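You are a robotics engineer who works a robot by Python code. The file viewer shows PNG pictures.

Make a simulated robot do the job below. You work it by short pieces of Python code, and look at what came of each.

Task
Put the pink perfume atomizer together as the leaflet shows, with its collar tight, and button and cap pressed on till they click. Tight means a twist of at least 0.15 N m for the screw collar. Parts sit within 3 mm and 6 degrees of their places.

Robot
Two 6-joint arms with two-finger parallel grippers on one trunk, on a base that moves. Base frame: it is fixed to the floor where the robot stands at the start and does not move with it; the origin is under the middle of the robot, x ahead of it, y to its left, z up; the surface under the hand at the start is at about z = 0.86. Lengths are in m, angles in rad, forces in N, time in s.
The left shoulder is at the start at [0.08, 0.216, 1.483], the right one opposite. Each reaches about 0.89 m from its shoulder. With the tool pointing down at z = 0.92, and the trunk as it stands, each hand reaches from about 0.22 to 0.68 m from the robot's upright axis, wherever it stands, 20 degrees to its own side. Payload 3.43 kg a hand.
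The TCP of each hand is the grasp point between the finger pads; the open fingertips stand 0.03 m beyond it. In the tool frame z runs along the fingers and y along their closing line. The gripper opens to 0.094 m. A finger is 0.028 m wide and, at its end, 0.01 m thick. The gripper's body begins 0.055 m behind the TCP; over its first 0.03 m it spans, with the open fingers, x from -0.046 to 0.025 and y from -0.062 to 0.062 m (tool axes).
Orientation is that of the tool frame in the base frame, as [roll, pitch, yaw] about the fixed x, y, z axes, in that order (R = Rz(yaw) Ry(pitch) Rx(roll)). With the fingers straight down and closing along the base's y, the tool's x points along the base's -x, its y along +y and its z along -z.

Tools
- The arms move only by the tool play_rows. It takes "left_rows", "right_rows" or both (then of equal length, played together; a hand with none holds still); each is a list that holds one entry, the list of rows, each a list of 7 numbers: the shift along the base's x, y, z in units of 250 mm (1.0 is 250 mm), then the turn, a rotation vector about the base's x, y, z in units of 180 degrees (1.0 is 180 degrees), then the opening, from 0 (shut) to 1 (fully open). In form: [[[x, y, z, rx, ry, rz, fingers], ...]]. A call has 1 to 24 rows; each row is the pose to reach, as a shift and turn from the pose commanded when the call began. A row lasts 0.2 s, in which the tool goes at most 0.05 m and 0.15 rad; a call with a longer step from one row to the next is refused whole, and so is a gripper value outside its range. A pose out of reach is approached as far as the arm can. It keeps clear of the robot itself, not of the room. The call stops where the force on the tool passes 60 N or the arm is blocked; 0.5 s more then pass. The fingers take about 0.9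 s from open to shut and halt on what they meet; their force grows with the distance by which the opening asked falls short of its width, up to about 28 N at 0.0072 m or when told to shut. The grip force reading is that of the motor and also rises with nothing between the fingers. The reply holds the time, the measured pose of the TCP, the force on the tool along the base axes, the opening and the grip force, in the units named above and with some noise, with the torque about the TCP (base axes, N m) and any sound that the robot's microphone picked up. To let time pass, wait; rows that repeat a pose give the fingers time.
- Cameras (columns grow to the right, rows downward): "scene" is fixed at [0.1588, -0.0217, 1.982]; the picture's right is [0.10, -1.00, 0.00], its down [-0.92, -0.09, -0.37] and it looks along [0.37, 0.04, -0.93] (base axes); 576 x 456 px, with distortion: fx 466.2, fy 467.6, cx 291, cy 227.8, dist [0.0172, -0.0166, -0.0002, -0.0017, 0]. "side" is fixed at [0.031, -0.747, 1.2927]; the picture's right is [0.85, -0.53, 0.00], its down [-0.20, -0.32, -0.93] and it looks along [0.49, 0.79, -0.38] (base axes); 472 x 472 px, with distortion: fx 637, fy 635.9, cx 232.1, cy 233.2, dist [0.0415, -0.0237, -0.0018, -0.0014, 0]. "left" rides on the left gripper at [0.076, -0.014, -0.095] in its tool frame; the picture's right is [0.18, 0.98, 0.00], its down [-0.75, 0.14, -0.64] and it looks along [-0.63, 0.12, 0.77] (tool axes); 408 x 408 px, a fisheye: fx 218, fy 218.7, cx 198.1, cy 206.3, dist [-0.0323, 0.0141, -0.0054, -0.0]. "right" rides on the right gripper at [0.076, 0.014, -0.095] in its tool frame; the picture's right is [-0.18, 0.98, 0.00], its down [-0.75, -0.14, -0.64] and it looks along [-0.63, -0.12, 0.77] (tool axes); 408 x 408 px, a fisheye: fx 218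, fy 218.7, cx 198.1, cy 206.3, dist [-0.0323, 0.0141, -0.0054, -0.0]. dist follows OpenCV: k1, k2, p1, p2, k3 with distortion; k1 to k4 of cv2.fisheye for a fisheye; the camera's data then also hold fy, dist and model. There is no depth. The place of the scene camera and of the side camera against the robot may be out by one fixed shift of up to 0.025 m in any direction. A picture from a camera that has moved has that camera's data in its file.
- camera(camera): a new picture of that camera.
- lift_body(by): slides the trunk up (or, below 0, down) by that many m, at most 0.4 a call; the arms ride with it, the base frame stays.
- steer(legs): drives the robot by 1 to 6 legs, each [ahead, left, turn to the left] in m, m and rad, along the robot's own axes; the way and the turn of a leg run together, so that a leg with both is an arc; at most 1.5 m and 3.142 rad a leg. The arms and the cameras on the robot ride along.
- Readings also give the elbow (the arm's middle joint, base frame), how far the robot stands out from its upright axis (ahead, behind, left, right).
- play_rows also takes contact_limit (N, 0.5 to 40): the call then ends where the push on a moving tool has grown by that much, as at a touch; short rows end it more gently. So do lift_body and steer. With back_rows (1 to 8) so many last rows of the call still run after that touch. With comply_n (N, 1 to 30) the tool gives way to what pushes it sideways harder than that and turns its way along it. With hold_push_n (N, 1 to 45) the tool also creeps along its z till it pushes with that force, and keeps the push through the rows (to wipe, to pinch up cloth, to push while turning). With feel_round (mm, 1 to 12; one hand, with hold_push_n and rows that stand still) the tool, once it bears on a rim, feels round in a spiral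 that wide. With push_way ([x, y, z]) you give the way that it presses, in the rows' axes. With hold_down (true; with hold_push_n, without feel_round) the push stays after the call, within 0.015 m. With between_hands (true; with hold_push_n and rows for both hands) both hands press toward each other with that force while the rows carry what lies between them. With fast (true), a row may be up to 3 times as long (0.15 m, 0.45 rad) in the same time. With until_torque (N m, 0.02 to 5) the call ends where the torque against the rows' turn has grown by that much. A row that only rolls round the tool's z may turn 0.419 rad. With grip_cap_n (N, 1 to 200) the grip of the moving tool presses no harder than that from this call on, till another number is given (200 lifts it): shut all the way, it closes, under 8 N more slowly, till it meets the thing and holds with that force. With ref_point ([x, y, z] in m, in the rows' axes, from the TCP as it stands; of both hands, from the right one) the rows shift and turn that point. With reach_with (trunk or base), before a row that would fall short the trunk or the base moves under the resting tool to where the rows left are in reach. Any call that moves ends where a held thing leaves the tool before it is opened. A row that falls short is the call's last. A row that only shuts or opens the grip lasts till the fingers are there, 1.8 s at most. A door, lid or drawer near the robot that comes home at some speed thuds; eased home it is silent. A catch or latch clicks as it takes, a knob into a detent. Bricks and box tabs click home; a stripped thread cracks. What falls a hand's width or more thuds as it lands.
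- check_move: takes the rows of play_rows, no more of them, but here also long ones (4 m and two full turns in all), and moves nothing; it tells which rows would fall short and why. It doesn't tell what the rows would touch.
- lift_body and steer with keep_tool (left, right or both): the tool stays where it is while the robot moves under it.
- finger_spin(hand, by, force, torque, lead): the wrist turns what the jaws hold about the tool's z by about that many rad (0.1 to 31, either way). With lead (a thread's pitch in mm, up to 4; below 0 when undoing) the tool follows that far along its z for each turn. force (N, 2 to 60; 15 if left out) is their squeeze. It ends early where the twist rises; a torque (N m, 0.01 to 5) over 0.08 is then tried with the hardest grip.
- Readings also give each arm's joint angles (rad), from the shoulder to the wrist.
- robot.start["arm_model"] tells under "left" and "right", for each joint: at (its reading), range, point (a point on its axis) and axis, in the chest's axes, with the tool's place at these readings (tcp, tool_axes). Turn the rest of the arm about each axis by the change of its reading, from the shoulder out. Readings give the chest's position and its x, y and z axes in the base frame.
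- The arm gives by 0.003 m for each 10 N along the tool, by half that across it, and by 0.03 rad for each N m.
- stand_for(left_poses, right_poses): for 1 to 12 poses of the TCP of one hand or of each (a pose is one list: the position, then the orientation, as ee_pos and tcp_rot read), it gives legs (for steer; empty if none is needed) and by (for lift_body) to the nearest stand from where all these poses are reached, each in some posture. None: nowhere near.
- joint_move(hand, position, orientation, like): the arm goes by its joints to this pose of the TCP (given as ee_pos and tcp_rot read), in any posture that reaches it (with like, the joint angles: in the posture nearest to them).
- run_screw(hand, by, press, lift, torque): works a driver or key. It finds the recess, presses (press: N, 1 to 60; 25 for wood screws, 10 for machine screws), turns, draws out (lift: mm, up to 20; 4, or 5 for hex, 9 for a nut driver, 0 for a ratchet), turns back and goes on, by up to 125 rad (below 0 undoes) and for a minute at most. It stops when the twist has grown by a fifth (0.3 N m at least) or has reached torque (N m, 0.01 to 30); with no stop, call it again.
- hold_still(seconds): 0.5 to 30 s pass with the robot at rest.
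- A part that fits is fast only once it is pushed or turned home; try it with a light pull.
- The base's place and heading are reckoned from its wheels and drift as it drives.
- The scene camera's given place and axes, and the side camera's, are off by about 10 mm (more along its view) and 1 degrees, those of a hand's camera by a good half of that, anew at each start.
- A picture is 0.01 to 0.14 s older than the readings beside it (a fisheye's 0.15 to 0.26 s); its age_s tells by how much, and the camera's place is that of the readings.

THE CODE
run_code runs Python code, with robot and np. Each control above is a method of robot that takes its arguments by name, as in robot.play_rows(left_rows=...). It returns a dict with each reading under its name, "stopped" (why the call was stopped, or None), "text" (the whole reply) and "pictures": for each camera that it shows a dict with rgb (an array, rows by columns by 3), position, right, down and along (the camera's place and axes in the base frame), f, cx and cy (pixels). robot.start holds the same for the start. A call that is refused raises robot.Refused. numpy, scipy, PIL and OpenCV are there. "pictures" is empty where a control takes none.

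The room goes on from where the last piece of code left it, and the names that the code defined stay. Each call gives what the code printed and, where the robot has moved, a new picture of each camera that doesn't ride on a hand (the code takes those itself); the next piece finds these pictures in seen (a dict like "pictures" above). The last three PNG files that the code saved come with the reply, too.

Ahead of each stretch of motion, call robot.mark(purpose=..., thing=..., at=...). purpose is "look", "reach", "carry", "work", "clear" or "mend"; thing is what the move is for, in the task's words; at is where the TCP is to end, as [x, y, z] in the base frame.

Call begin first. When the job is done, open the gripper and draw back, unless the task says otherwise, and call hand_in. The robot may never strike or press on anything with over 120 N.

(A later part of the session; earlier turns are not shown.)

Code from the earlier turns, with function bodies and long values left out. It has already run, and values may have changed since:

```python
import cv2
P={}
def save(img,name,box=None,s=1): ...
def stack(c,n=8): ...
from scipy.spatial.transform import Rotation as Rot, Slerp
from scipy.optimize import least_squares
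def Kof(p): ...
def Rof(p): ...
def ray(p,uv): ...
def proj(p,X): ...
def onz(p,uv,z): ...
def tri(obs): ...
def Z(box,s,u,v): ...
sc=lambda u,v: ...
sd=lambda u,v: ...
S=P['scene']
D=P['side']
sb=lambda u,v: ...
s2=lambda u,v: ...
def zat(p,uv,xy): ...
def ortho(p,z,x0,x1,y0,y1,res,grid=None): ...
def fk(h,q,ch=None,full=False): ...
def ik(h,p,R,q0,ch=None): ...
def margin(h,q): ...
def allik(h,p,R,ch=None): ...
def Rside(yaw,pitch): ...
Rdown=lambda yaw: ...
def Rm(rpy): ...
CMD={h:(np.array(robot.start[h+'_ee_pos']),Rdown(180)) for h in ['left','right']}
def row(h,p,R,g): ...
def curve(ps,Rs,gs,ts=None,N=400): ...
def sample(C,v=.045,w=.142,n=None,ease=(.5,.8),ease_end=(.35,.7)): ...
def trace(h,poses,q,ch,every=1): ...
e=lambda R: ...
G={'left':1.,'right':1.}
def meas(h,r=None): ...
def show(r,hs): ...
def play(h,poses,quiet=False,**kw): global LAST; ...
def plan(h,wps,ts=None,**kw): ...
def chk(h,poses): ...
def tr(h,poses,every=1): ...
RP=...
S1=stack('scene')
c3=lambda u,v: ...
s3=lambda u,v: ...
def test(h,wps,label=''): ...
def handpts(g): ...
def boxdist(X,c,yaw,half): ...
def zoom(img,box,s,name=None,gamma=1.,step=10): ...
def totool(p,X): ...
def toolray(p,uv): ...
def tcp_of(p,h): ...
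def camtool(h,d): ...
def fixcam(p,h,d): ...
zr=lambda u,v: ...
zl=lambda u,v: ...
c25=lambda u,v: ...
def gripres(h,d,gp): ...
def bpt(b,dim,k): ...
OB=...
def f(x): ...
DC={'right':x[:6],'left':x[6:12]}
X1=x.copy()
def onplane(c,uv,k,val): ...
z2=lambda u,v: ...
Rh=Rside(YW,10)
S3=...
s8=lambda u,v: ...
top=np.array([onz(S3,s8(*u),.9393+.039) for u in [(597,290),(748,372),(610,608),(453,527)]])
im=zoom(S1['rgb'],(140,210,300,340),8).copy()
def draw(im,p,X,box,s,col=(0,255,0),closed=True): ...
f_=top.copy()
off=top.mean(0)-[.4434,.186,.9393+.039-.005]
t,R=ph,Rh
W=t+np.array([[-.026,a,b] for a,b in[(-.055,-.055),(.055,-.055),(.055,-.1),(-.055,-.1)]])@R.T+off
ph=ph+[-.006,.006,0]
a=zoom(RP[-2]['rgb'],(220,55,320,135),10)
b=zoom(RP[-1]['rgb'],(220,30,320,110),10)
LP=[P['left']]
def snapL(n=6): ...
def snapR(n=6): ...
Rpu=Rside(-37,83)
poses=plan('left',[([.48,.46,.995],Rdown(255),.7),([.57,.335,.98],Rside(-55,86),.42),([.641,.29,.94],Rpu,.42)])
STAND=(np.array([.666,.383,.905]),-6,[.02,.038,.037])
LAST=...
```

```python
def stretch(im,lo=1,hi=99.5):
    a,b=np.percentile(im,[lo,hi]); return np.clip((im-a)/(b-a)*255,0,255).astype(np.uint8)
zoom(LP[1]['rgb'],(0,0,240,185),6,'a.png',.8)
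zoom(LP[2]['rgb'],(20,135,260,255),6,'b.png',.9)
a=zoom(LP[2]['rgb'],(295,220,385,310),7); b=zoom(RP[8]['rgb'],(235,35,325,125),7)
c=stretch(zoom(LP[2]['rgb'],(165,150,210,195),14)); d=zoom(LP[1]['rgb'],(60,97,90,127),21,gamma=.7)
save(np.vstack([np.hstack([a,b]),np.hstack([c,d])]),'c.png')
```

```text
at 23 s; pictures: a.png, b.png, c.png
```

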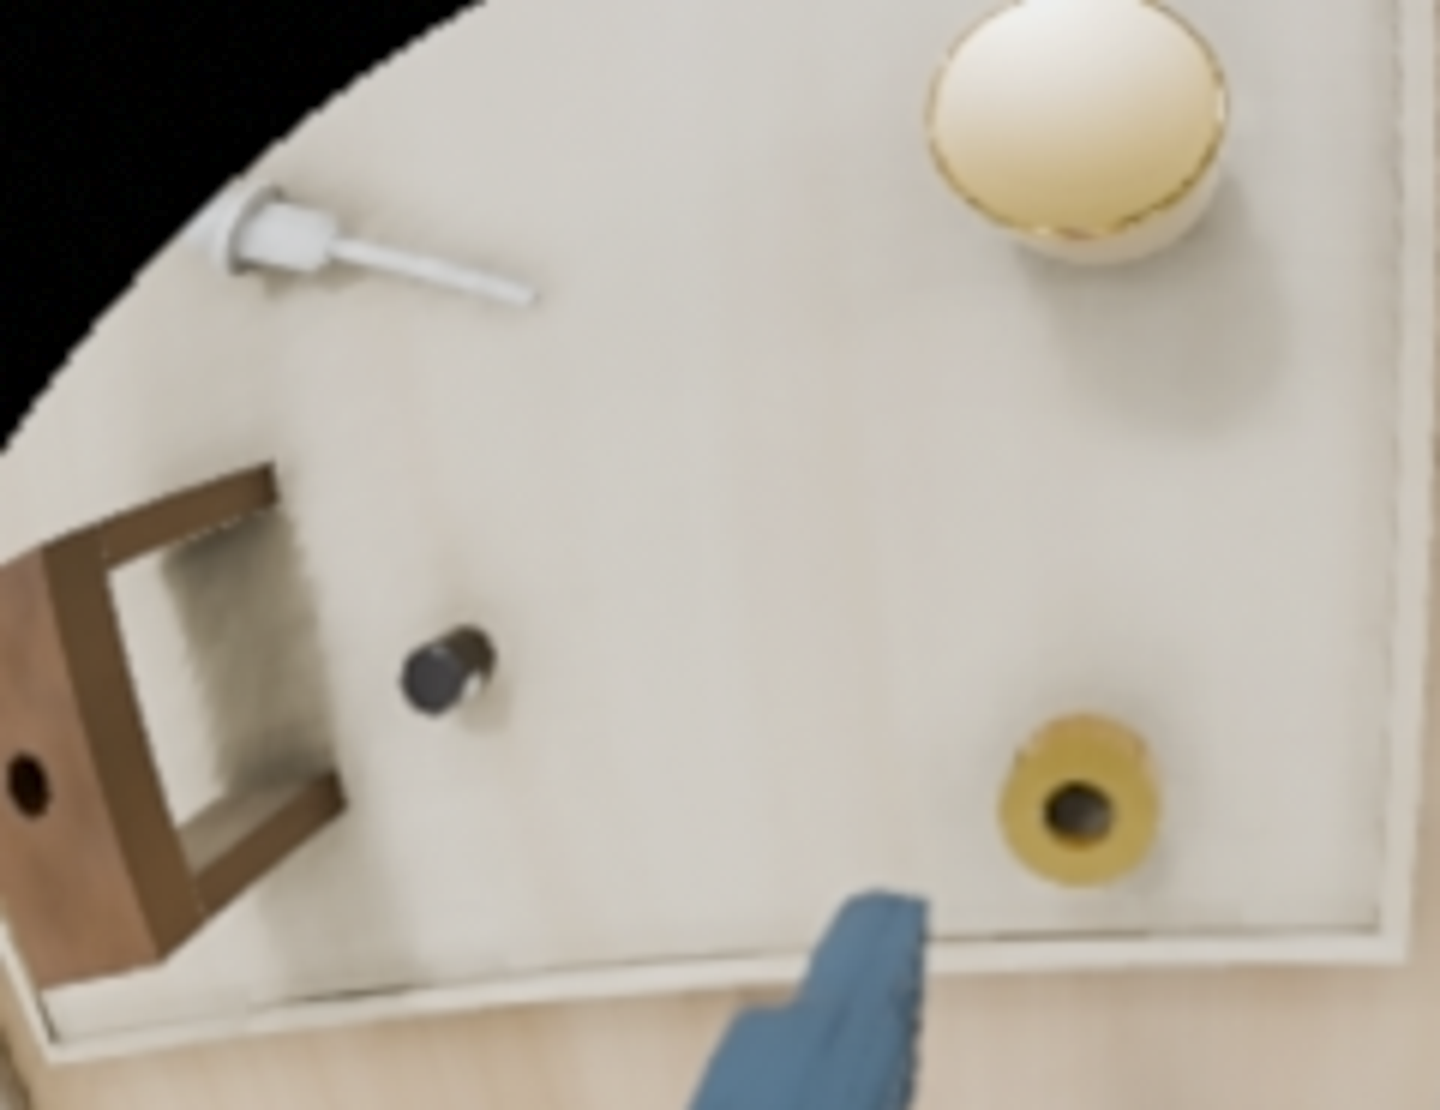

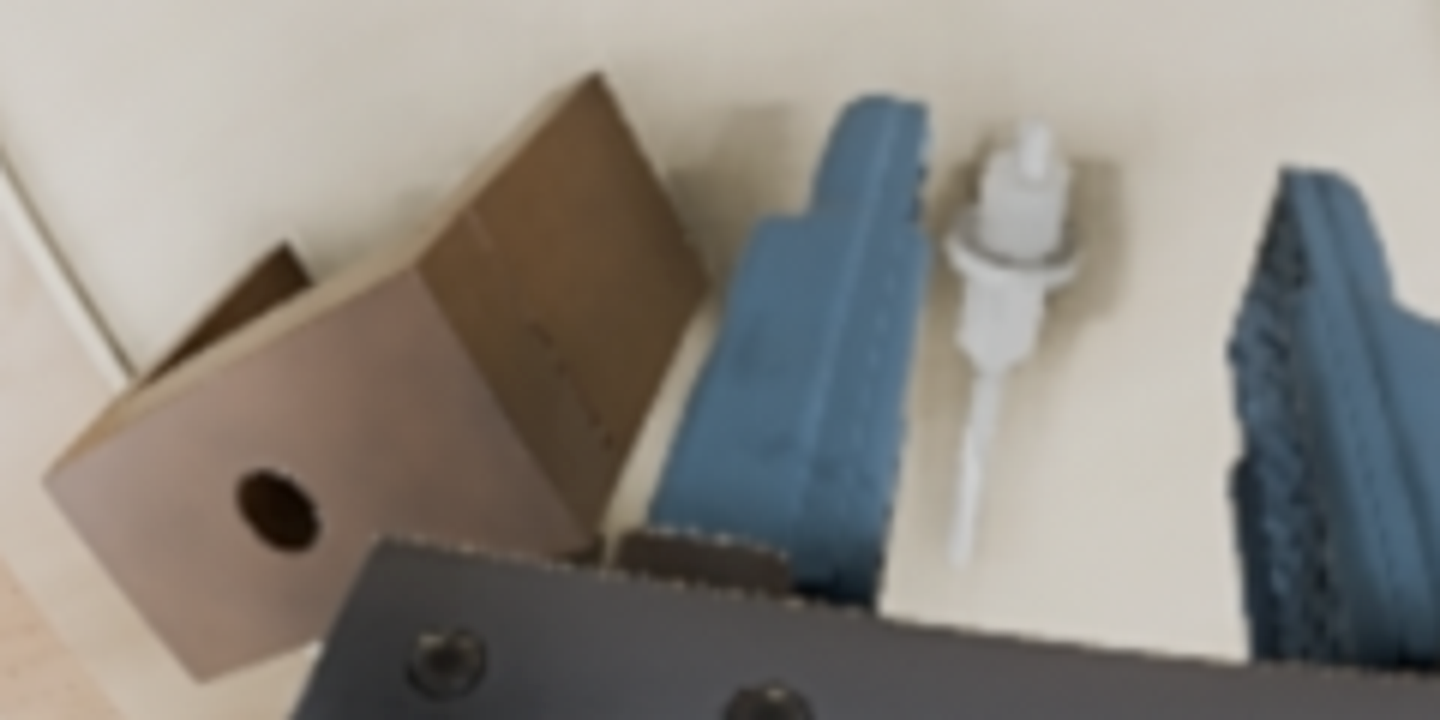

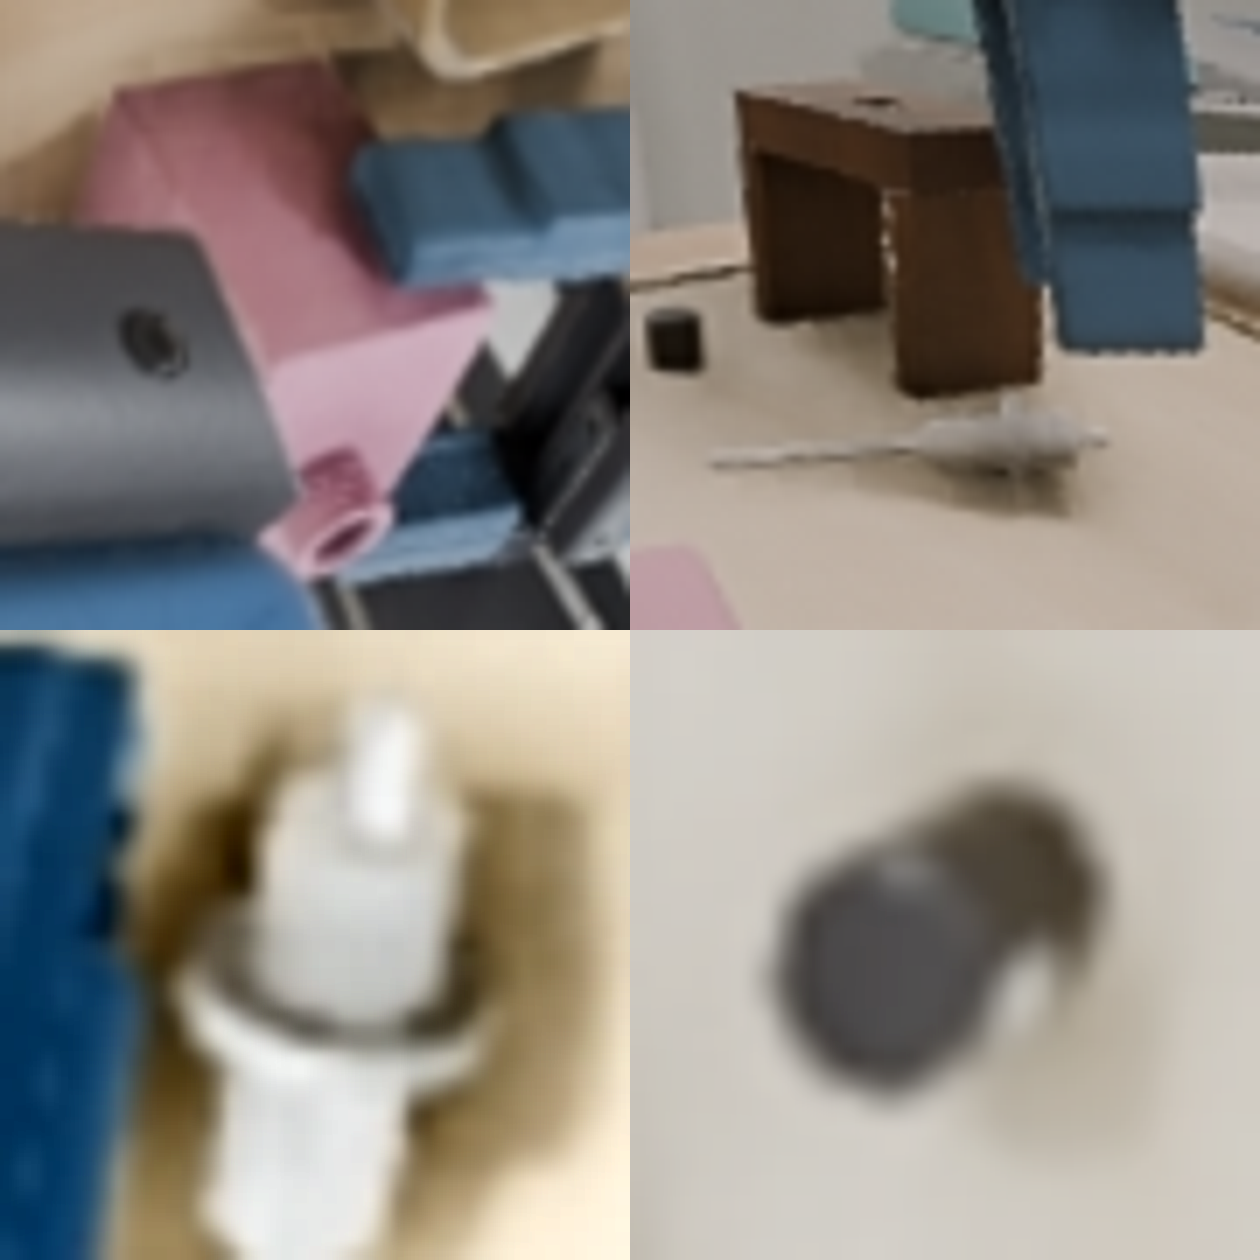

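```python
l1=lambda u,v:Z((0,0),6,u,v); l2=lambda u,v:Z((20,135),6,u,v); r5=lambda u,v:Z((220,55),10,u,v); r6=lambda u,v:Z((220,30),10,u,v-800); l2b=lambda u,v:Z((295,220),7,u,v); r8=lambda u,v:Z((235,35),7,u-630,v)
V={'L0':('left',LP[0]),'L1':('left',LP[1]),'L2':('left',LP[2]),'R0':('right',RP[0]),'R1':('right',RP[1]),'R2':('right',RP[2]),'R5':('right',RP[5]),'R6':('right',RP[6]),'R8':('right',RP[8]),'S':('scene',S),'D':('side',D)}
PT={'hole':{'L1':l1(28,785),'L2':l2(279,510),'R5':r5(478,127),'R6':r6(508,991),'R8':r8(876,102),'S':sc(437,282),'D':sd(895,153)},
 'sFL':{'L1':l1(164,960),'L2':l2(200,685),'R5':r5(279,103),'R6':r6(300,977),'R8':r8(734,92),'S':sc(334,302),'D':sd(768,130)},
 'sFR':{'L1':l1(42,547),'R5':r5(510,192),'R6':r6(548,1033),'D':sd(882,203)},
 'sBR':{'L2':l2(415,268),'R5':r5(697,172),'R6':r6(740,1025),'S':sc(538,255),'D':sd(1024,180)},
 'sBL':{'L2':l2(42,483),'S':sc(366,222)},
 'sbr':{'L2':l2(599,68),'R5':r5(692,516),'R6':r6(738,1389),'R8':r8(1041,382),'D':sd(1029,435)},
 'sfr':{'L1':l1(273,461),'R5':r5(525,549),'R6':r6(565,1417),'S':sc(556,408)},
 'collar':{'L0':c25(163,527),'L1':l1(1078,813),'R5':c3(517,317),'S':sc(218,691),'D':sd(184,381)},
 'cap':{'L1':l1(1077,107),'R6':c3(529,262),'S':sc(455,733),'D':sd(285,374)},
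 'btn':{'L1':l1(433,682),'R5':r5(195,422),'R6':r6(210,1292),'S':sc(404,453),'D':sd(678,367)},
 'tip':{'L0':c25(76,568),'L1':l1(535,297),'L2':l2(959,562),'R6':r6(262,1505),'R8':r8(709,462),'S':sc(545,548),'D':sd(675,508)},
 'stem':{'L2':l2(1037,128),'R6':r6(828,1472),'R5':r5(765,625),'R8':r8(1108,438),'S':sc(686,405),'D':sd(1016,478)},
 'flange':{'L1':l1(250,230),'L2':l2(1013,250),'R6':r6(700,1476),'R5':r5(645,628),'D':sd(934,482)},
 'tFL':{'L1':l1(1405,962),'L0':c25(223,440),'S':sc(98,822)},
 'tBL':{'L1':l1(45,1065),'S':sc(376,88)},
 'tBR':{'R6':c3(1147,340),'R5':c3(1120,392),'S':sc(918,186)}}
BO=[('R0',0,OB[0][2]),('R1',0,OB[1][2]),('R2',1,OB[2][2]),
    ('R8',2,{'FL':z2(181,497),'FR':z2(1143,336),'BR':z2(1010,48),'BL':z2(288,186),'N':z2(608,98),'fr':z2(1118,853),'fl':z2(432,944)}),
    ('L2',2,{'N':l2b(344,539),'FR':l2b(492,302),'br':l2b(118,93),'fr':l2b(322,62)}),
    ('S',3,{'FL':s2(306,476),'FR':s2(815,526),'BR':s2(795,205),'BL':s2(293,163),'N':s2(582,322)}),
    ('D',3,{'FL':sb(150,235),'FR':sb(602,586),'BR':sb(936,432),'BL':sb(470,98),'N':sb(538,215),'fl':sb(135,703),'br':sb(886,922)})]
TOOLOBS=[('left',[1,-1,.0392],l2(927,101)),('left',[1,1,.0392],l2(1282,166)),('left',[-1,1,.0392],l2(1228,355)),('left',[1,-1,.067],l1(928,899))]
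def movecam(p,d):
    q=dict(p); R=Rot.from_rotvec(d[3:]).as_matrix(); q['position']=p['position']+d[:3]
    for k in('right','down','along'): q[k]=R@p[k]
    return q
def BA(verbose=True):
    global CAM,DC,PX,BP,DIM,GP
    vs=list(V); ns=list(PT); hs=['left','right','scene','side']
    def unpack(x):
        d={h:x[6*i:6*i+6] for i,h in enumerate(hs)}; gp=x[24:30]; dim=x[30:34]; zt=x[34]; b=[np.r_[x[35+3*i:37+3*i],zt,x[37+3*i]] for i in range(4)]
        e_=x[47:47+6*len(vs)].reshape(-1,6); X=x[47+6*len(vs):].reshape(-1,3)
        cam={v:(movecam(fixcam(V[v][1],V[v][0],d[V[v][0]]),e_[i]) if V[v][0] in('left','right') else movecam(V[v][1],d[V[v][0]])) for i,v in enumerate(vs)}
        return d,gp,dim,b,e_,X,cam
    def f(x,rep=False):
        d,gp,dim,b,e_,X,cam=unpack(x); sg=.4
        res=[gripres('right',d['right'],gp)/.3,gripres('left',d['left'],gp)/.3,[(gp[1]-.047)/.001,(dim[0]-.0797)/.0007],(e_/([.0006]*3+[.002]*3)).ravel()]
        for h in hs: res.append(d[h]/([.004]*3+[.008]*3 if h in('left','right') else [.015]*3+[.015]*3))
        for h,(a,sgn,g),uv in TOOLOBS: res.append((proj(camtool(h,d[h]),np.array([a*gp[0],sgn*(gp[1]-.047+g/2),.03]))[0]-uv)/sg)
        for v in vs:
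            idx=[i for i,n in enumerate(ns) if v in PT[n]]
            if idx:
                rr=proj(cam[v],X[idx])-np.array([PT[ns[i]][v] for i in idx]); res.append(rr.ravel()/sg)
                if rep: print(v,'rms %.2f'%rr.std(),[(ns[i],q.round(1)) for i,q in zip(idx,rr) if np.abs(q).max()>.8],e_[vs.index(v)])
        for v,j,o in BO:
            rr=proj(cam[v],np.array([bpt(b[j],dim,k) for k in o]))-np.array(list(o.values())); res.append(rr.ravel()/sg)
            if rep: print('bottle',v,'rms %.2f'%rr.std())
        return np.concatenate(res)
    X0=[tri([(V[v][1],uv) for v,uv in PT[n].items()])[0] for n in ns]
    x0=np.r_[DC['left'],DC['right'],np.zeros(12),X1[12:22],.862,.461,-.4227,.05,.46,-.4227,.045,.439,.191,1.19,.382,-.377,0,np.zeros(6*len(vs)),np.ravel(X0)]
    s=least_squares(f,x0,x_scale=.001,loss='soft_l1',f_scale=2,max_nfev=15)
    DC,GP,DIM,BP,e_,X,CAM=unpack(s.x); PX=dict(zip(ns,X))
    if verbose:
        f(s.x,True); print(DC); print('gp',GP,'dim',DIM,'bottle',BP[2],'neck',bpt(BP[2],DIM,'N'))
        for n in ns: print(n,PX[n])
import time; t0=time.time(); BA(); print(time.time()-t0)
a=PX['stem']-PX['tip']; print(np.linalg.norm(a),np.degrees(np.arctan2(a[1],a[0])),np.degrees(np.arcsin(a[2]/np.linalg.norm(a))),np.linalg.norm(PX['stem']-PX['flange']))
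print(tcp_of(LP[2],'left'))
```

```text
L0 rms 0.42 [] [ 0.0002 -0.0003  0.0003 -0.0009 -0.0011  0.0007]
L1 rms 0.41 [('sFR', array([ 0. , -1.1])), ('tBL', array([ 0.9, -0. ]))] [-0.0005  0.      0.0001 -0.0005  0.0021 -0.0039]
L2 rms 0.20 [] [ 0.0001  0.0011  0.0006 -0.0012  0.0021 -0.002 ]
R5 rms 0.16 [] [-0.0002 -0.0003 -0.0003 -0.001   0.0004 -0.0001]
R6 rms 0.20 [] [ 0.      0.0003 -0.     -0.0003  0.0011  0.0004]
R8 rms 0.23 [] [ 0.0012 -0.0006 -0.0002  0.0001 -0.0015 -0.0022]
S rms 1.04 [('tFL', array([-0.4,  1. ])), ('tBL', array([ 0.4, -5.1]))] [-0.  0. -0.  0. -0. -0.]
D rms 0.23 [] [ 0.  0.  0. -0.  0.  0.]
bottle R0 rms 0.54
bottle R1 rms 0.33
bottle R2 rms 0.50
bottle R8 rms 0.38
bottle L2 rms 0.43
bottle S rms 0.28
bottle D rms 0.40
{'left': array([ 0.0033, -0.0019, -0.0111,  0.0045,  0.0101,  0.0058]), 'right': array([-0.0023, -0.0004, -0.0024, -0.0025,  0.0003, -0.0033]), 'scene': array([-0.0101,  0.0003,  0.0021,  0.0095,  0.0028, -0.0018]), 'side': array([-0.0006,  0.0008, -0.0037,  0.0021,  0.007 ,  0.004 ])}
gp [ 0.0138  0.0487  0.0239 -0.0649  0.0223  0.0407] dim [0.0782 0.0507 0.0702 0.0146] bottle [0.4405 0.1941 0.8621 1.1881] neck [0.4405 0.1941 0.9468]
hole [0.6717 0.39   0.9376]
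sFL [0.6561 0.4311 0.9371]
sFR [0.6473 0.3524 0.9376]
sBR [0.6868 0.3483 0.9376]
sBL [0.6952 0.4244 0.9399]
sbr [0.6873 0.3483 0.8683]
sfr [0.6484 0.3525 0.8683]
collar [0.4993 0.4617 0.8849]
cap [0.4797 0.3462 0.9205]
btn [0.6152 0.4094 0.8828]
tip [0.5805 0.3441 0.8701]
stem [0.6495 0.292  0.8802]
flange [0.6335 0.3042 0.8783]
tFL [0.4418 0.5071 0.866 ]
tBL [0.8285 0.4751 0.8507]
tBR [0.771  0.2073 0.8725]
3.0207738876342773
0.08708849233702708 -37.062854539547615 6.682053440918673 0.02022653300684564
(array([0.6411, 0.2891, 0.9395]), array([[ 0.7933, -0.6013,  0.0956],
       [-0.597 , -0.799 , -0.0724],
       [ 0.1199,  0.0003, -0.9928]]))
at 23 s; pictures: none, as the robot has not moved
```

```python
del PT['tBL']; BA(False)
def viewT(v):
    h=V[v][0]; c=camtool(h,DC[h]); R=Rof(CAM[v])@Rof(c).T; return CAM[v]['position']-R@c['position'],R
t,R=viewT('L2'); 
for n in('stem','flange','tip'): print(n,PX[n],(PX[n]-t)@R)
fl=(PX['flange']-t)@R
d=R@(fl-np.array([-.017,0,.023])); print(d, t+d, PX['sbr'])
tgt=CMD['left'][0]+d; print(tgt)
poses=plan('left',[(CMD['left'][0]+d*[.8,.8,.45],Rpu,.4),(tgt,Rpu,.36)],v=.016,ease_end=(.25,.6))
if np.linalg.norm(d[:2])<.012 and chk('left',poses):
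    r=play('left',poses); snapL(); snapR()
    save(np.hstack([zoom(LP[-1]['rgb'],(150,135,260,255),7),zoom(RP[-1]['rgb'],(235,20,335,140),7)]),'a.png')
```

```text
stem [0.6495 0.2911 0.8811] [-0.0013 -0.0068  0.0595]
flange [0.6344 0.305  0.8786] [-0.0217 -0.0088  0.0595]
tip [0.5807 0.3434 0.8708] [-0.0882 -0.0072  0.0594]
[ 0.005   0.0072 -0.0369] [0.6458 0.2965 0.9035] [0.6873 0.3473 0.8692]
[0.646  0.2972 0.9031]
5 rows: every row is in reach
t: 24.0 | left_ee_pos: [0.6475, 0.2954, 0.9032] | left_tcp_rot: [3.141, -0.12, -0.648] | left_force: [-0.5, -0.3, -0.7] | left_torque: [-0.02, 0.02, 0.02] | left_grip_width: 0.0341 | left_grip_force: 0.0 | left_joint angles: [0.173, 0.691, 0.0, 0.611, 0.094, -1.222, 2.292] | left joints allow a turn about the tool's z of: [5.236, -0.698] | chest position: [0.0011, -0.0002, 1.4827]
stopped: None err [ 0.0015 -0.0018  0.0001] [ 0.0008  0.0021 -0.0023]
at 24 s; pictures: scene, side, a.png
```

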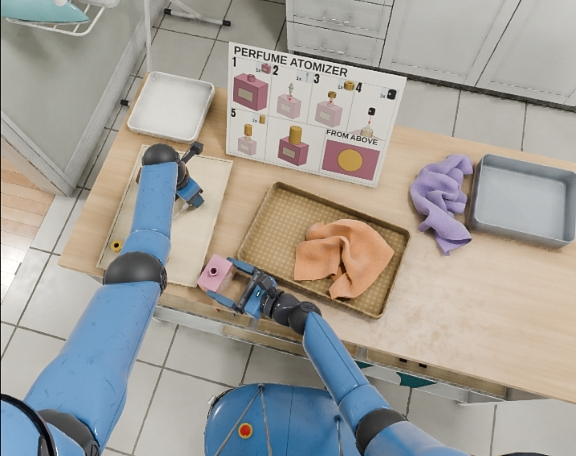

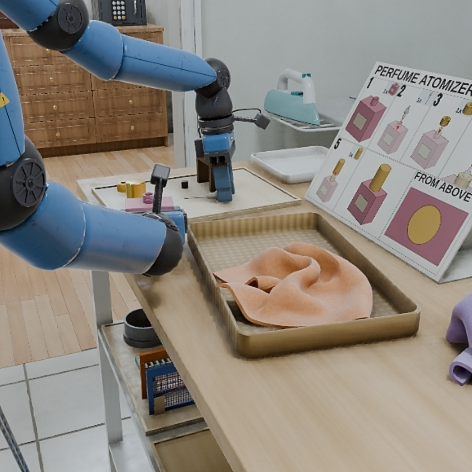

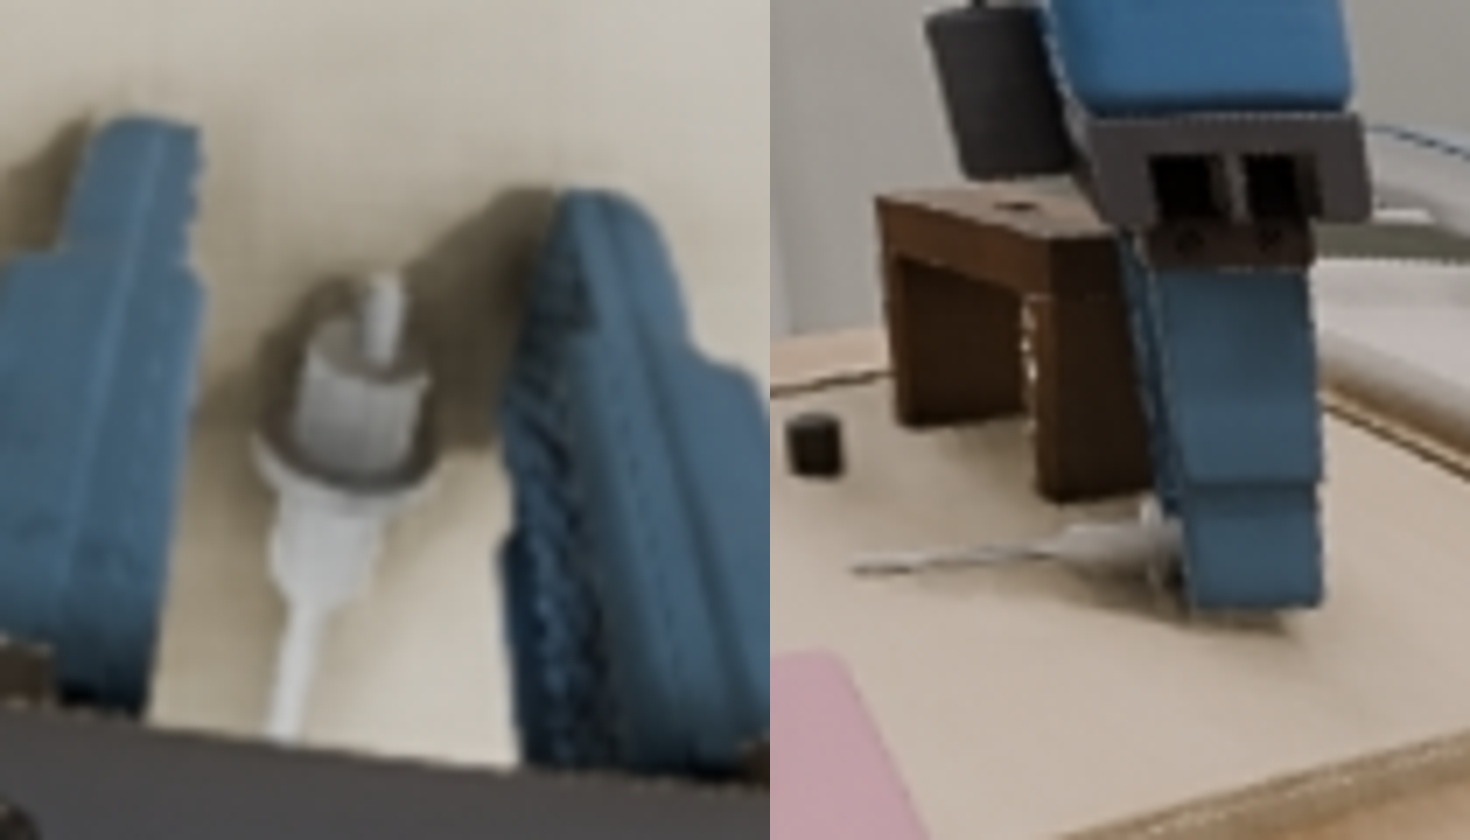

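```python
cl=camtool('left',DC['left']); l3=lambda u,v:Z((150,135),7,u,v)
for nm,u in [('flange',(347,445)),('headtop',(368,350)),('stem',(386,282))]: print(nm,onplane(cl,l3(*u),2,.023))
fx=onplane(cl,l3(347,445),2,.023)[0]
sh=Rpu[:,0]*np.clip(fx+.0172,-.003,0); print(sh)
tg=CMD['left'][0]+sh
r=play('left',[(tg,Rpu,.28),(tg,Rpu,0.)]); snapL(); snapR()
save(np.hstack([zoom(LP[-1]['rgb'],(150,135,260,255),7),zoom(RP[-1]['rgb'],(235,20,335,140),7)]),'a.png')
```

```text
flange [-0.017   0.0018  0.023 ]
headtop [-0.0047  0.0017  0.023 ]
stem [0.0036 0.002  0.023 ]
[ 0. -0.  0.]
t: 25.2 | left_ee_pos: [0.6464, 0.2975, 0.9036] | left_tcp_rot: [3.141, -0.12, -0.648] | left_force: [0.0, -0.3, 1.1] | left_mean force: [0.15, -0.22, 0.25] | left_torque: [0.02, 0.01, 0.0] | left_grip_width: 0.011 | left_grip_force: 27.6 | left_joint angles: [0.175, 0.686, 0.0, 0.62, 0.094, -1.225, 2.292] | left joints allow a turn about the tool's z of: [5.236, -0.698] | chest position: [0.001, -0.0003, 1.4827]
stopped: None err [0.0004 0.0003 0.0005] [ 0.0008  0.0021 -0.0023]
at 25 s; pictures: scene, side, a.png
```

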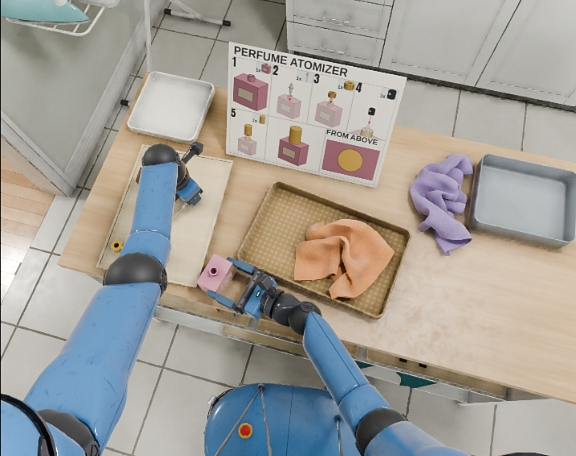

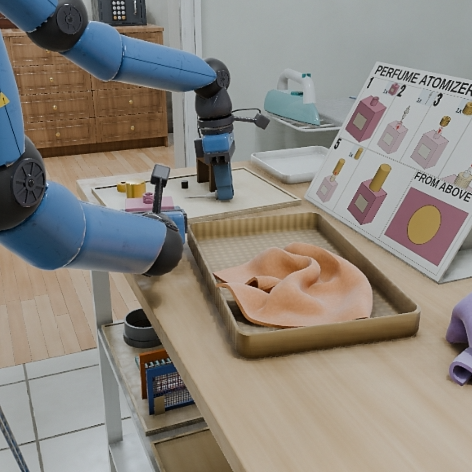

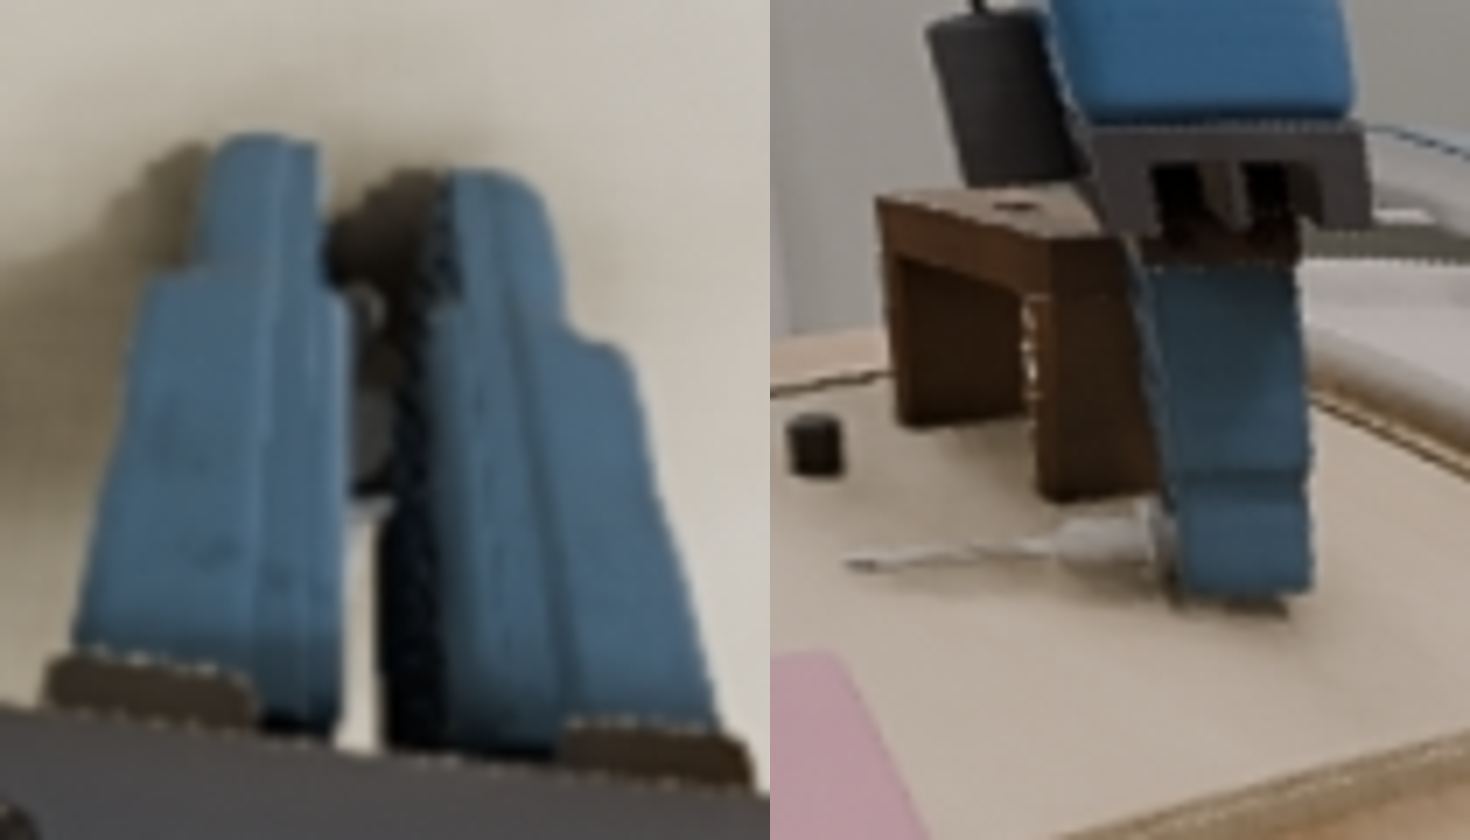

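```python
NECK=bpt(BP[2],DIM,'N'); print(NECK)
Ri=Rside(-58,0); TIP=np.array([-.0835,0,.023])
pi_=NECK+[0,0,.009]-Ri@TIP
poses=plan('left',[([.636,.291,.95],Rside(-38,79),0),([.54,.25,1.03],Rside(-49,40),0),(pi_+[.022,.006,.012],Rside(-57,5),0),(pi_,Ri,0)],v=.04,w=.135,ease=(.35,.7))
print(np.array([p+R@TIP for p,R,g in poses])); tr('left',poses,3)
print(np.array([boxdist(p+handpts(g)@R.T,*STAND) for p,R,g in poses]))
if chk('left',poses):
    robot.mark(purpose='carry',thing='pump',at=list(pi_-[0,0,.074]))
    r=play('left',poses); snapL(); snapR(); S4=stack('scene'); D4=stack('side')
    save(LP[-1]['rgb'],'a.png',None,3); zoom(RP[-1]['rgb'],(105,0,285,190),6,'b.png')
    save(np.hstack([zoom(S4['rgb'],(175,230,245,300),10),zoom(D4['rgb'],(100,130,200,230),7)]),'c.png')
```

```text
[0.4406 0.1935 0.9472]
[[0.5811 0.344  0.8821]
 [0.5768 0.3403 0.9054]
 [0.5708 0.333  0.9196]
 [0.5614 0.3233 0.9291]
 [0.5489 0.3114 0.9376]
 [0.5354 0.2983 0.9446]
 [0.5226 0.2849 0.9495]
 [0.5114 0.2711 0.9523]
 [0.4995 0.2562 0.9555]
 [0.4875 0.241  0.9592]
 [0.4754 0.2259 0.9628]
 [0.4632 0.211  0.9657]
 [0.4496 0.1994 0.9631]
 [0.4406 0.1935 0.9562]]
0 [0.644 0.296 0.917] low 0.885 [ 0.18  0.63  0.    0.76  0.11 -1.3   2.29] m 0.71 e 0.0
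3 [0.612 0.279 0.984] low 0.951 [ 0.25  0.37  0.    1.35  0.35 -1.5   2.18] m 0.51 e 0.0
6 [0.551 0.254 1.025] low 0.994 [ 0.38  0.13  0.    1.68  0.74 -1.5   2.  ] m 0.51 e 0.0
9 [0.494 0.233 1.045] low 1.021 [ 0.52 -0.03  0.    1.73  1.17 -1.5   1.75] m 0.5 e 0.0
12 [0.439 0.216 1.048] low 1.004 [ 0.61 -0.13  0.    1.62  1.52 -1.61  1.49] m 0.4 e 0.0
13 [0.428 0.213 1.04 ] low 0.994 [ 0.62 -0.14  0.    1.58  1.56 -1.63  1.44] m 0.37 e 0.0
[0.0255 0.0358 0.0501 0.0657 0.0863 0.1097 0.1326 0.1467 0.159  0.1716 0.1841 0.196  0.2071 0.2128]
14 rows: every row is in reach
t: 28.4 | left_ee_pos: [0.4267, 0.2135, 1.0402] | left_tcp_rot: [-1.17, -1.569, -2.985] | left_force: [0.4, 0.6, 0.5] | left_torque: [0.01, 0.0, -0.02] | left_grip_width: 0.011 | left_grip_force: 27.7 | left_joint angles: [0.625, -0.147, 0.0, 1.587, 1.562, -1.635, 1.438] | left joints allow a turn about the tool's z of: [4.363, -1.571] | chest position: [0.001, -0.0002, 1.4827]
stopped: None err [-0.0017  0.0005  0.0005] [ 0.0003 -0.0018 -0.0011]
at 28 s; pictures: scene, side, a.png, b.png, c.png
```

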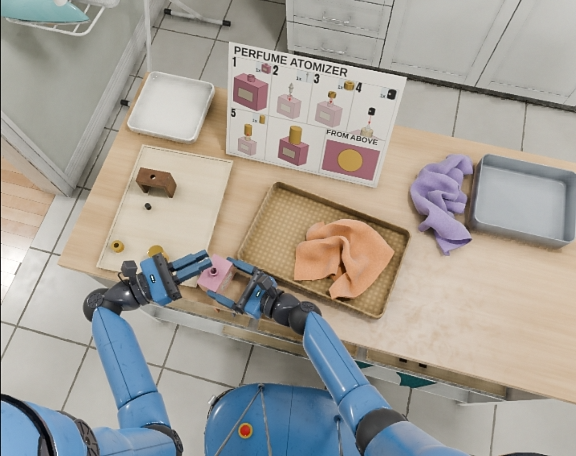

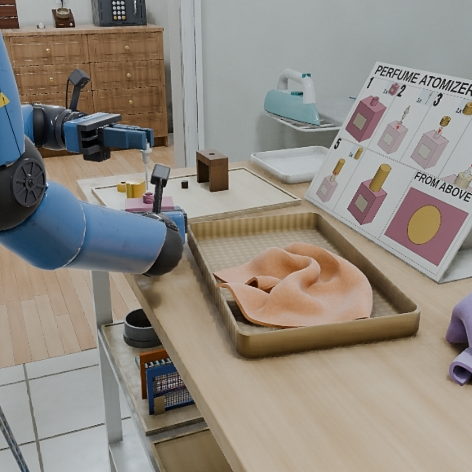

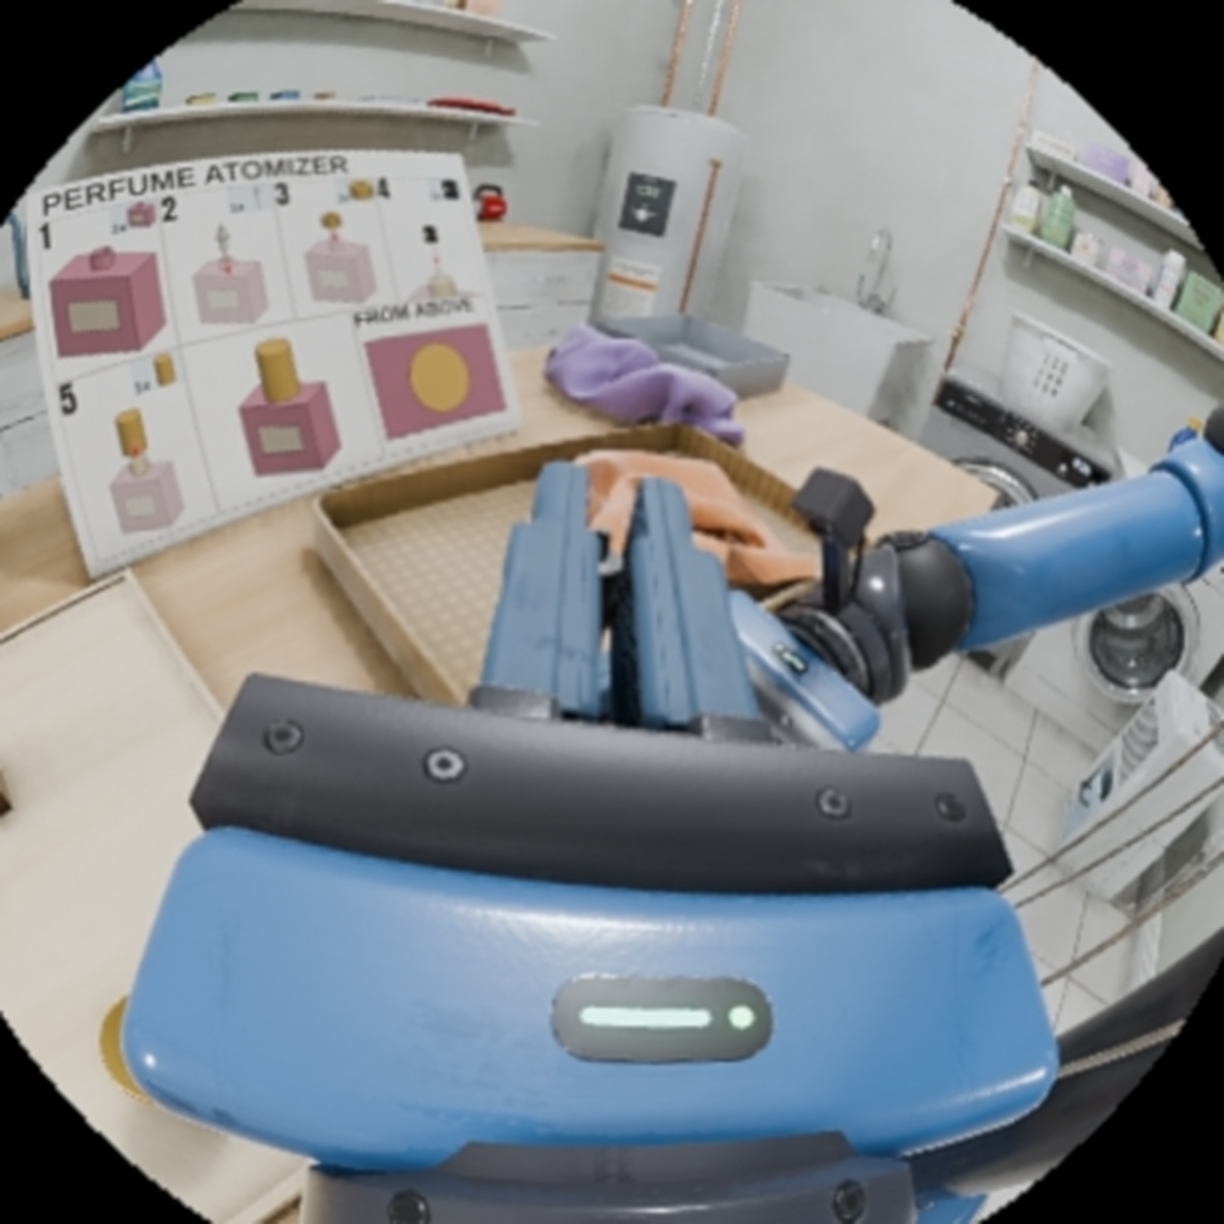

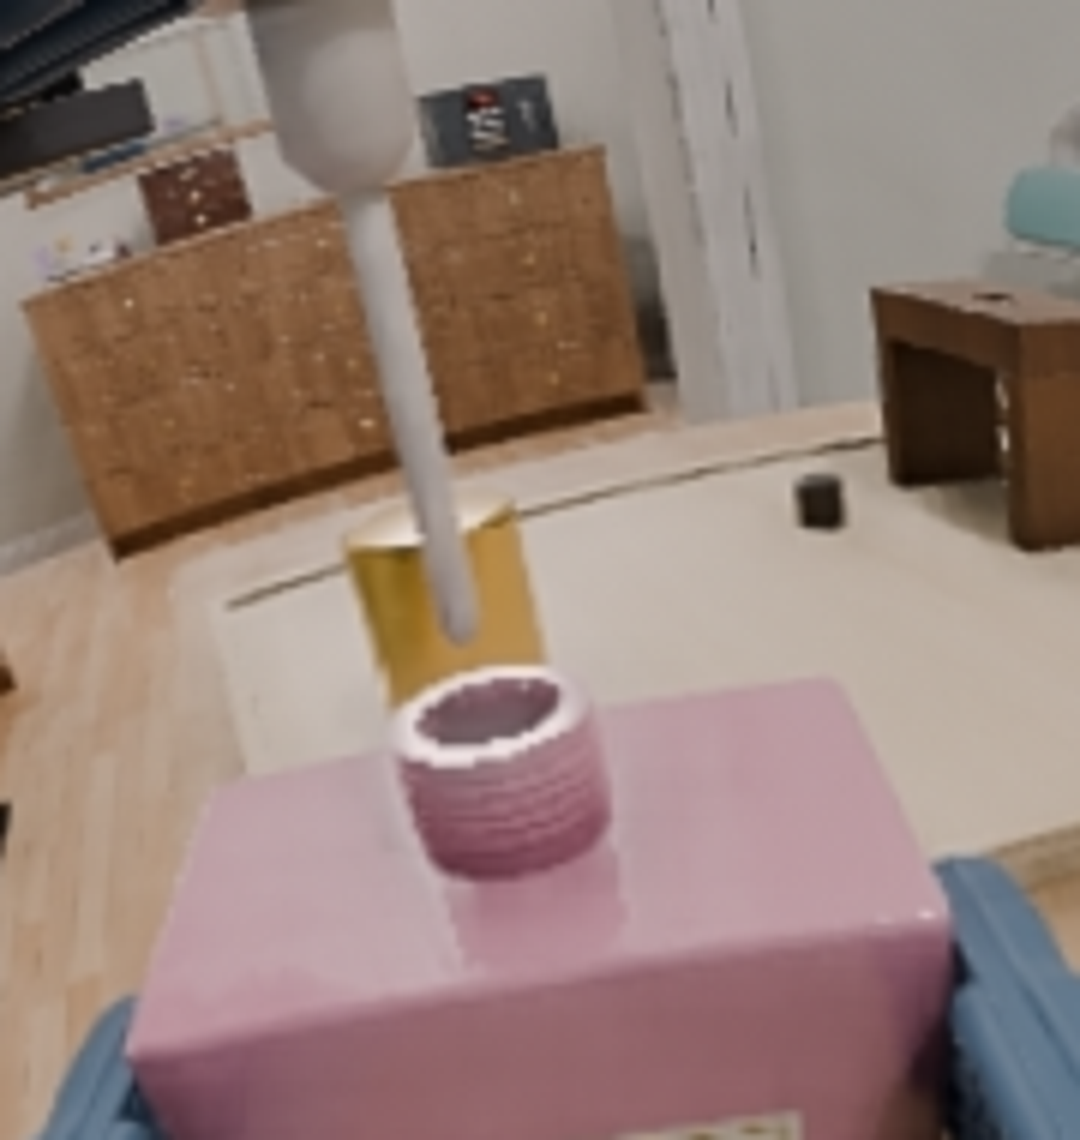

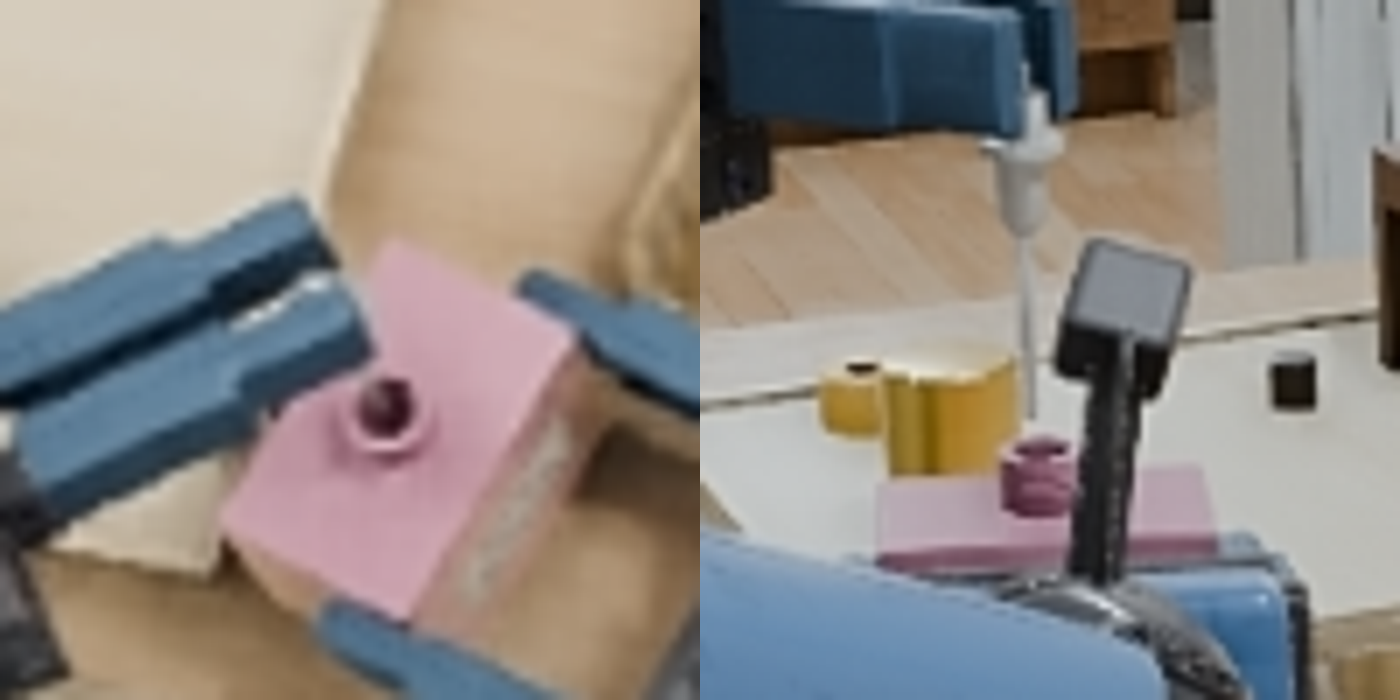

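```python
CR=CAM['R8']; rb=lambda u,v:Z((105,0),6,u,v)
def lpose():
    t1,R1=tcp_of(LP[-1],'left'); t2,R2=meas('left'); return (t1+t2)/2,Rot.from_matrix([R1,R2]).mean().as_matrix()
t,R=lpose(); print(tcp_of(LP[-1],'left')[0],meas('left')[0],CMD['left'][0])
def hit(c,uv,t,n):
    o,d=ray(c,uv); return o+d*np.dot(t-o,n)/np.dot(d,n)
for nm,u in [('tip',(461,634)),('tubetop',(364,200)),('body',(322,10))]:
    X=hit(CR,rb(*u),t,R[:,1]); print(nm,X-NECK,(X-t)@R)
print('neck px',proj(CR,NECK),rb(489,712))
vv=np.array([np.cos(1.188),np.sin(1.188),0])
for nm,a,b in [('hole',(415,727),(562,698)),('body',(262,75),(405,55)),('tube',(380,380),(432,368)),('neck',(393,735),(592,695))]:
    print(nm,np.linalg.norm(hit(CR,rb(*a),NECK,vv)-hit(CR,rb(*b),NECK,vv)))
print(tri([(CR,rb(461,634)),(CAM['D'],Z((100,130),7,331,418))]))
```

```text
[0.4277 0.2132 1.0405] [0.4267 0.2135 1.0402] [0.4284 0.213  1.0397]
tip [-0.001   0.0001  0.0092] [-0.084   0.      0.0233]
tubetop [-0.0003 -0.0011  0.0532] [-0.04   -0.      0.0247]
body [ 0.0001 -0.0018  0.0717] [-0.0215 -0.      0.0255]
neck px [[186.3929 118.2562]] (186.08333333333331, 118.25)
hole 0.014885750490427424
body 0.011700589113471306
tube 0.004653361208553134
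neck 0.02020569948205847
(array([0.4437, 0.2092, 0.9501]), array([0.0002, 0.0002]))
at 28 s; pictures: none, as the robot has not moved
```

```python
c0=CMD['left'][0]+[.0003,.0012,0]
r=play('left',plan('left',[(c0-[0,0,.046],Ri,0)],v=.016))
snapL(2); snapR(); a=zoom(RP[-1]['rgb'],(125,20,245,170),6)
r=play('left',[(c0-[0,0,z],Ri,0) for z in (.051,.056,.061,.066,.070,.073,.075)],contact_limit=3)
snapL(2); snapR(); b=zoom(RP[-1]['rgb'],(125,20,245,170),6); save(np.hstack([a,b]),'a.png')
```

```text
t: 29.9 | left_ee_pos: [0.4281, 0.2134, 0.9948] | left_tcp_rot: [-2.765, -1.569, -1.388] | left_force: [0.1, 0.5, 1.0] | left_torque: [-0.01, 0.01, 0.01] | left_grip_width: 0.011 | left_grip_force: 28.4 | left_joint angles: [0.623, -0.101, 0.0, 1.393, 1.552, -1.632, 1.29] | left joints allow a turn about the tool's z of: [4.189, -1.571] | chest position: [0.001, -0.0002, 1.4827]
stopped: None err [-0.0006 -0.0008  0.0011] [0.0018 0.0003 0.0009]
t: 31.9 | left_ee_pos: [0.4285, 0.2151, 0.9669] | left_tcp_rot: [-2.198, -1.569, -1.952] | left_force: [0.5, 0.0, 1.7] | left_torque: [-0.04, -0.09, 0.03] | left_grip_width: 0.011 | left_grip_force: 28.1 | left_joint angles: [0.625, -0.065, 0.0, 1.258, 1.546, -1.632, 1.192] | left joints allow a turn about the tool's z of: [4.189, -1.745] | chest position: [0.0012, -0.0002, 1.4826] | stopped in row 7 (left hand): the force on the tool changed by as much as was asked; the commanded pose now lies on the row's line, as far along as the tool got
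stopped: stopped in row 7 (left hand): the force on the tool changed by as much as was asked; the commanded pose now lies on the row's line, as far along as the tool got err [-0.0002  0.0009  0.0022] [ 0.0017 -0.0007  0.0039]
at 32 s; pictures: scene, side, a.png
```

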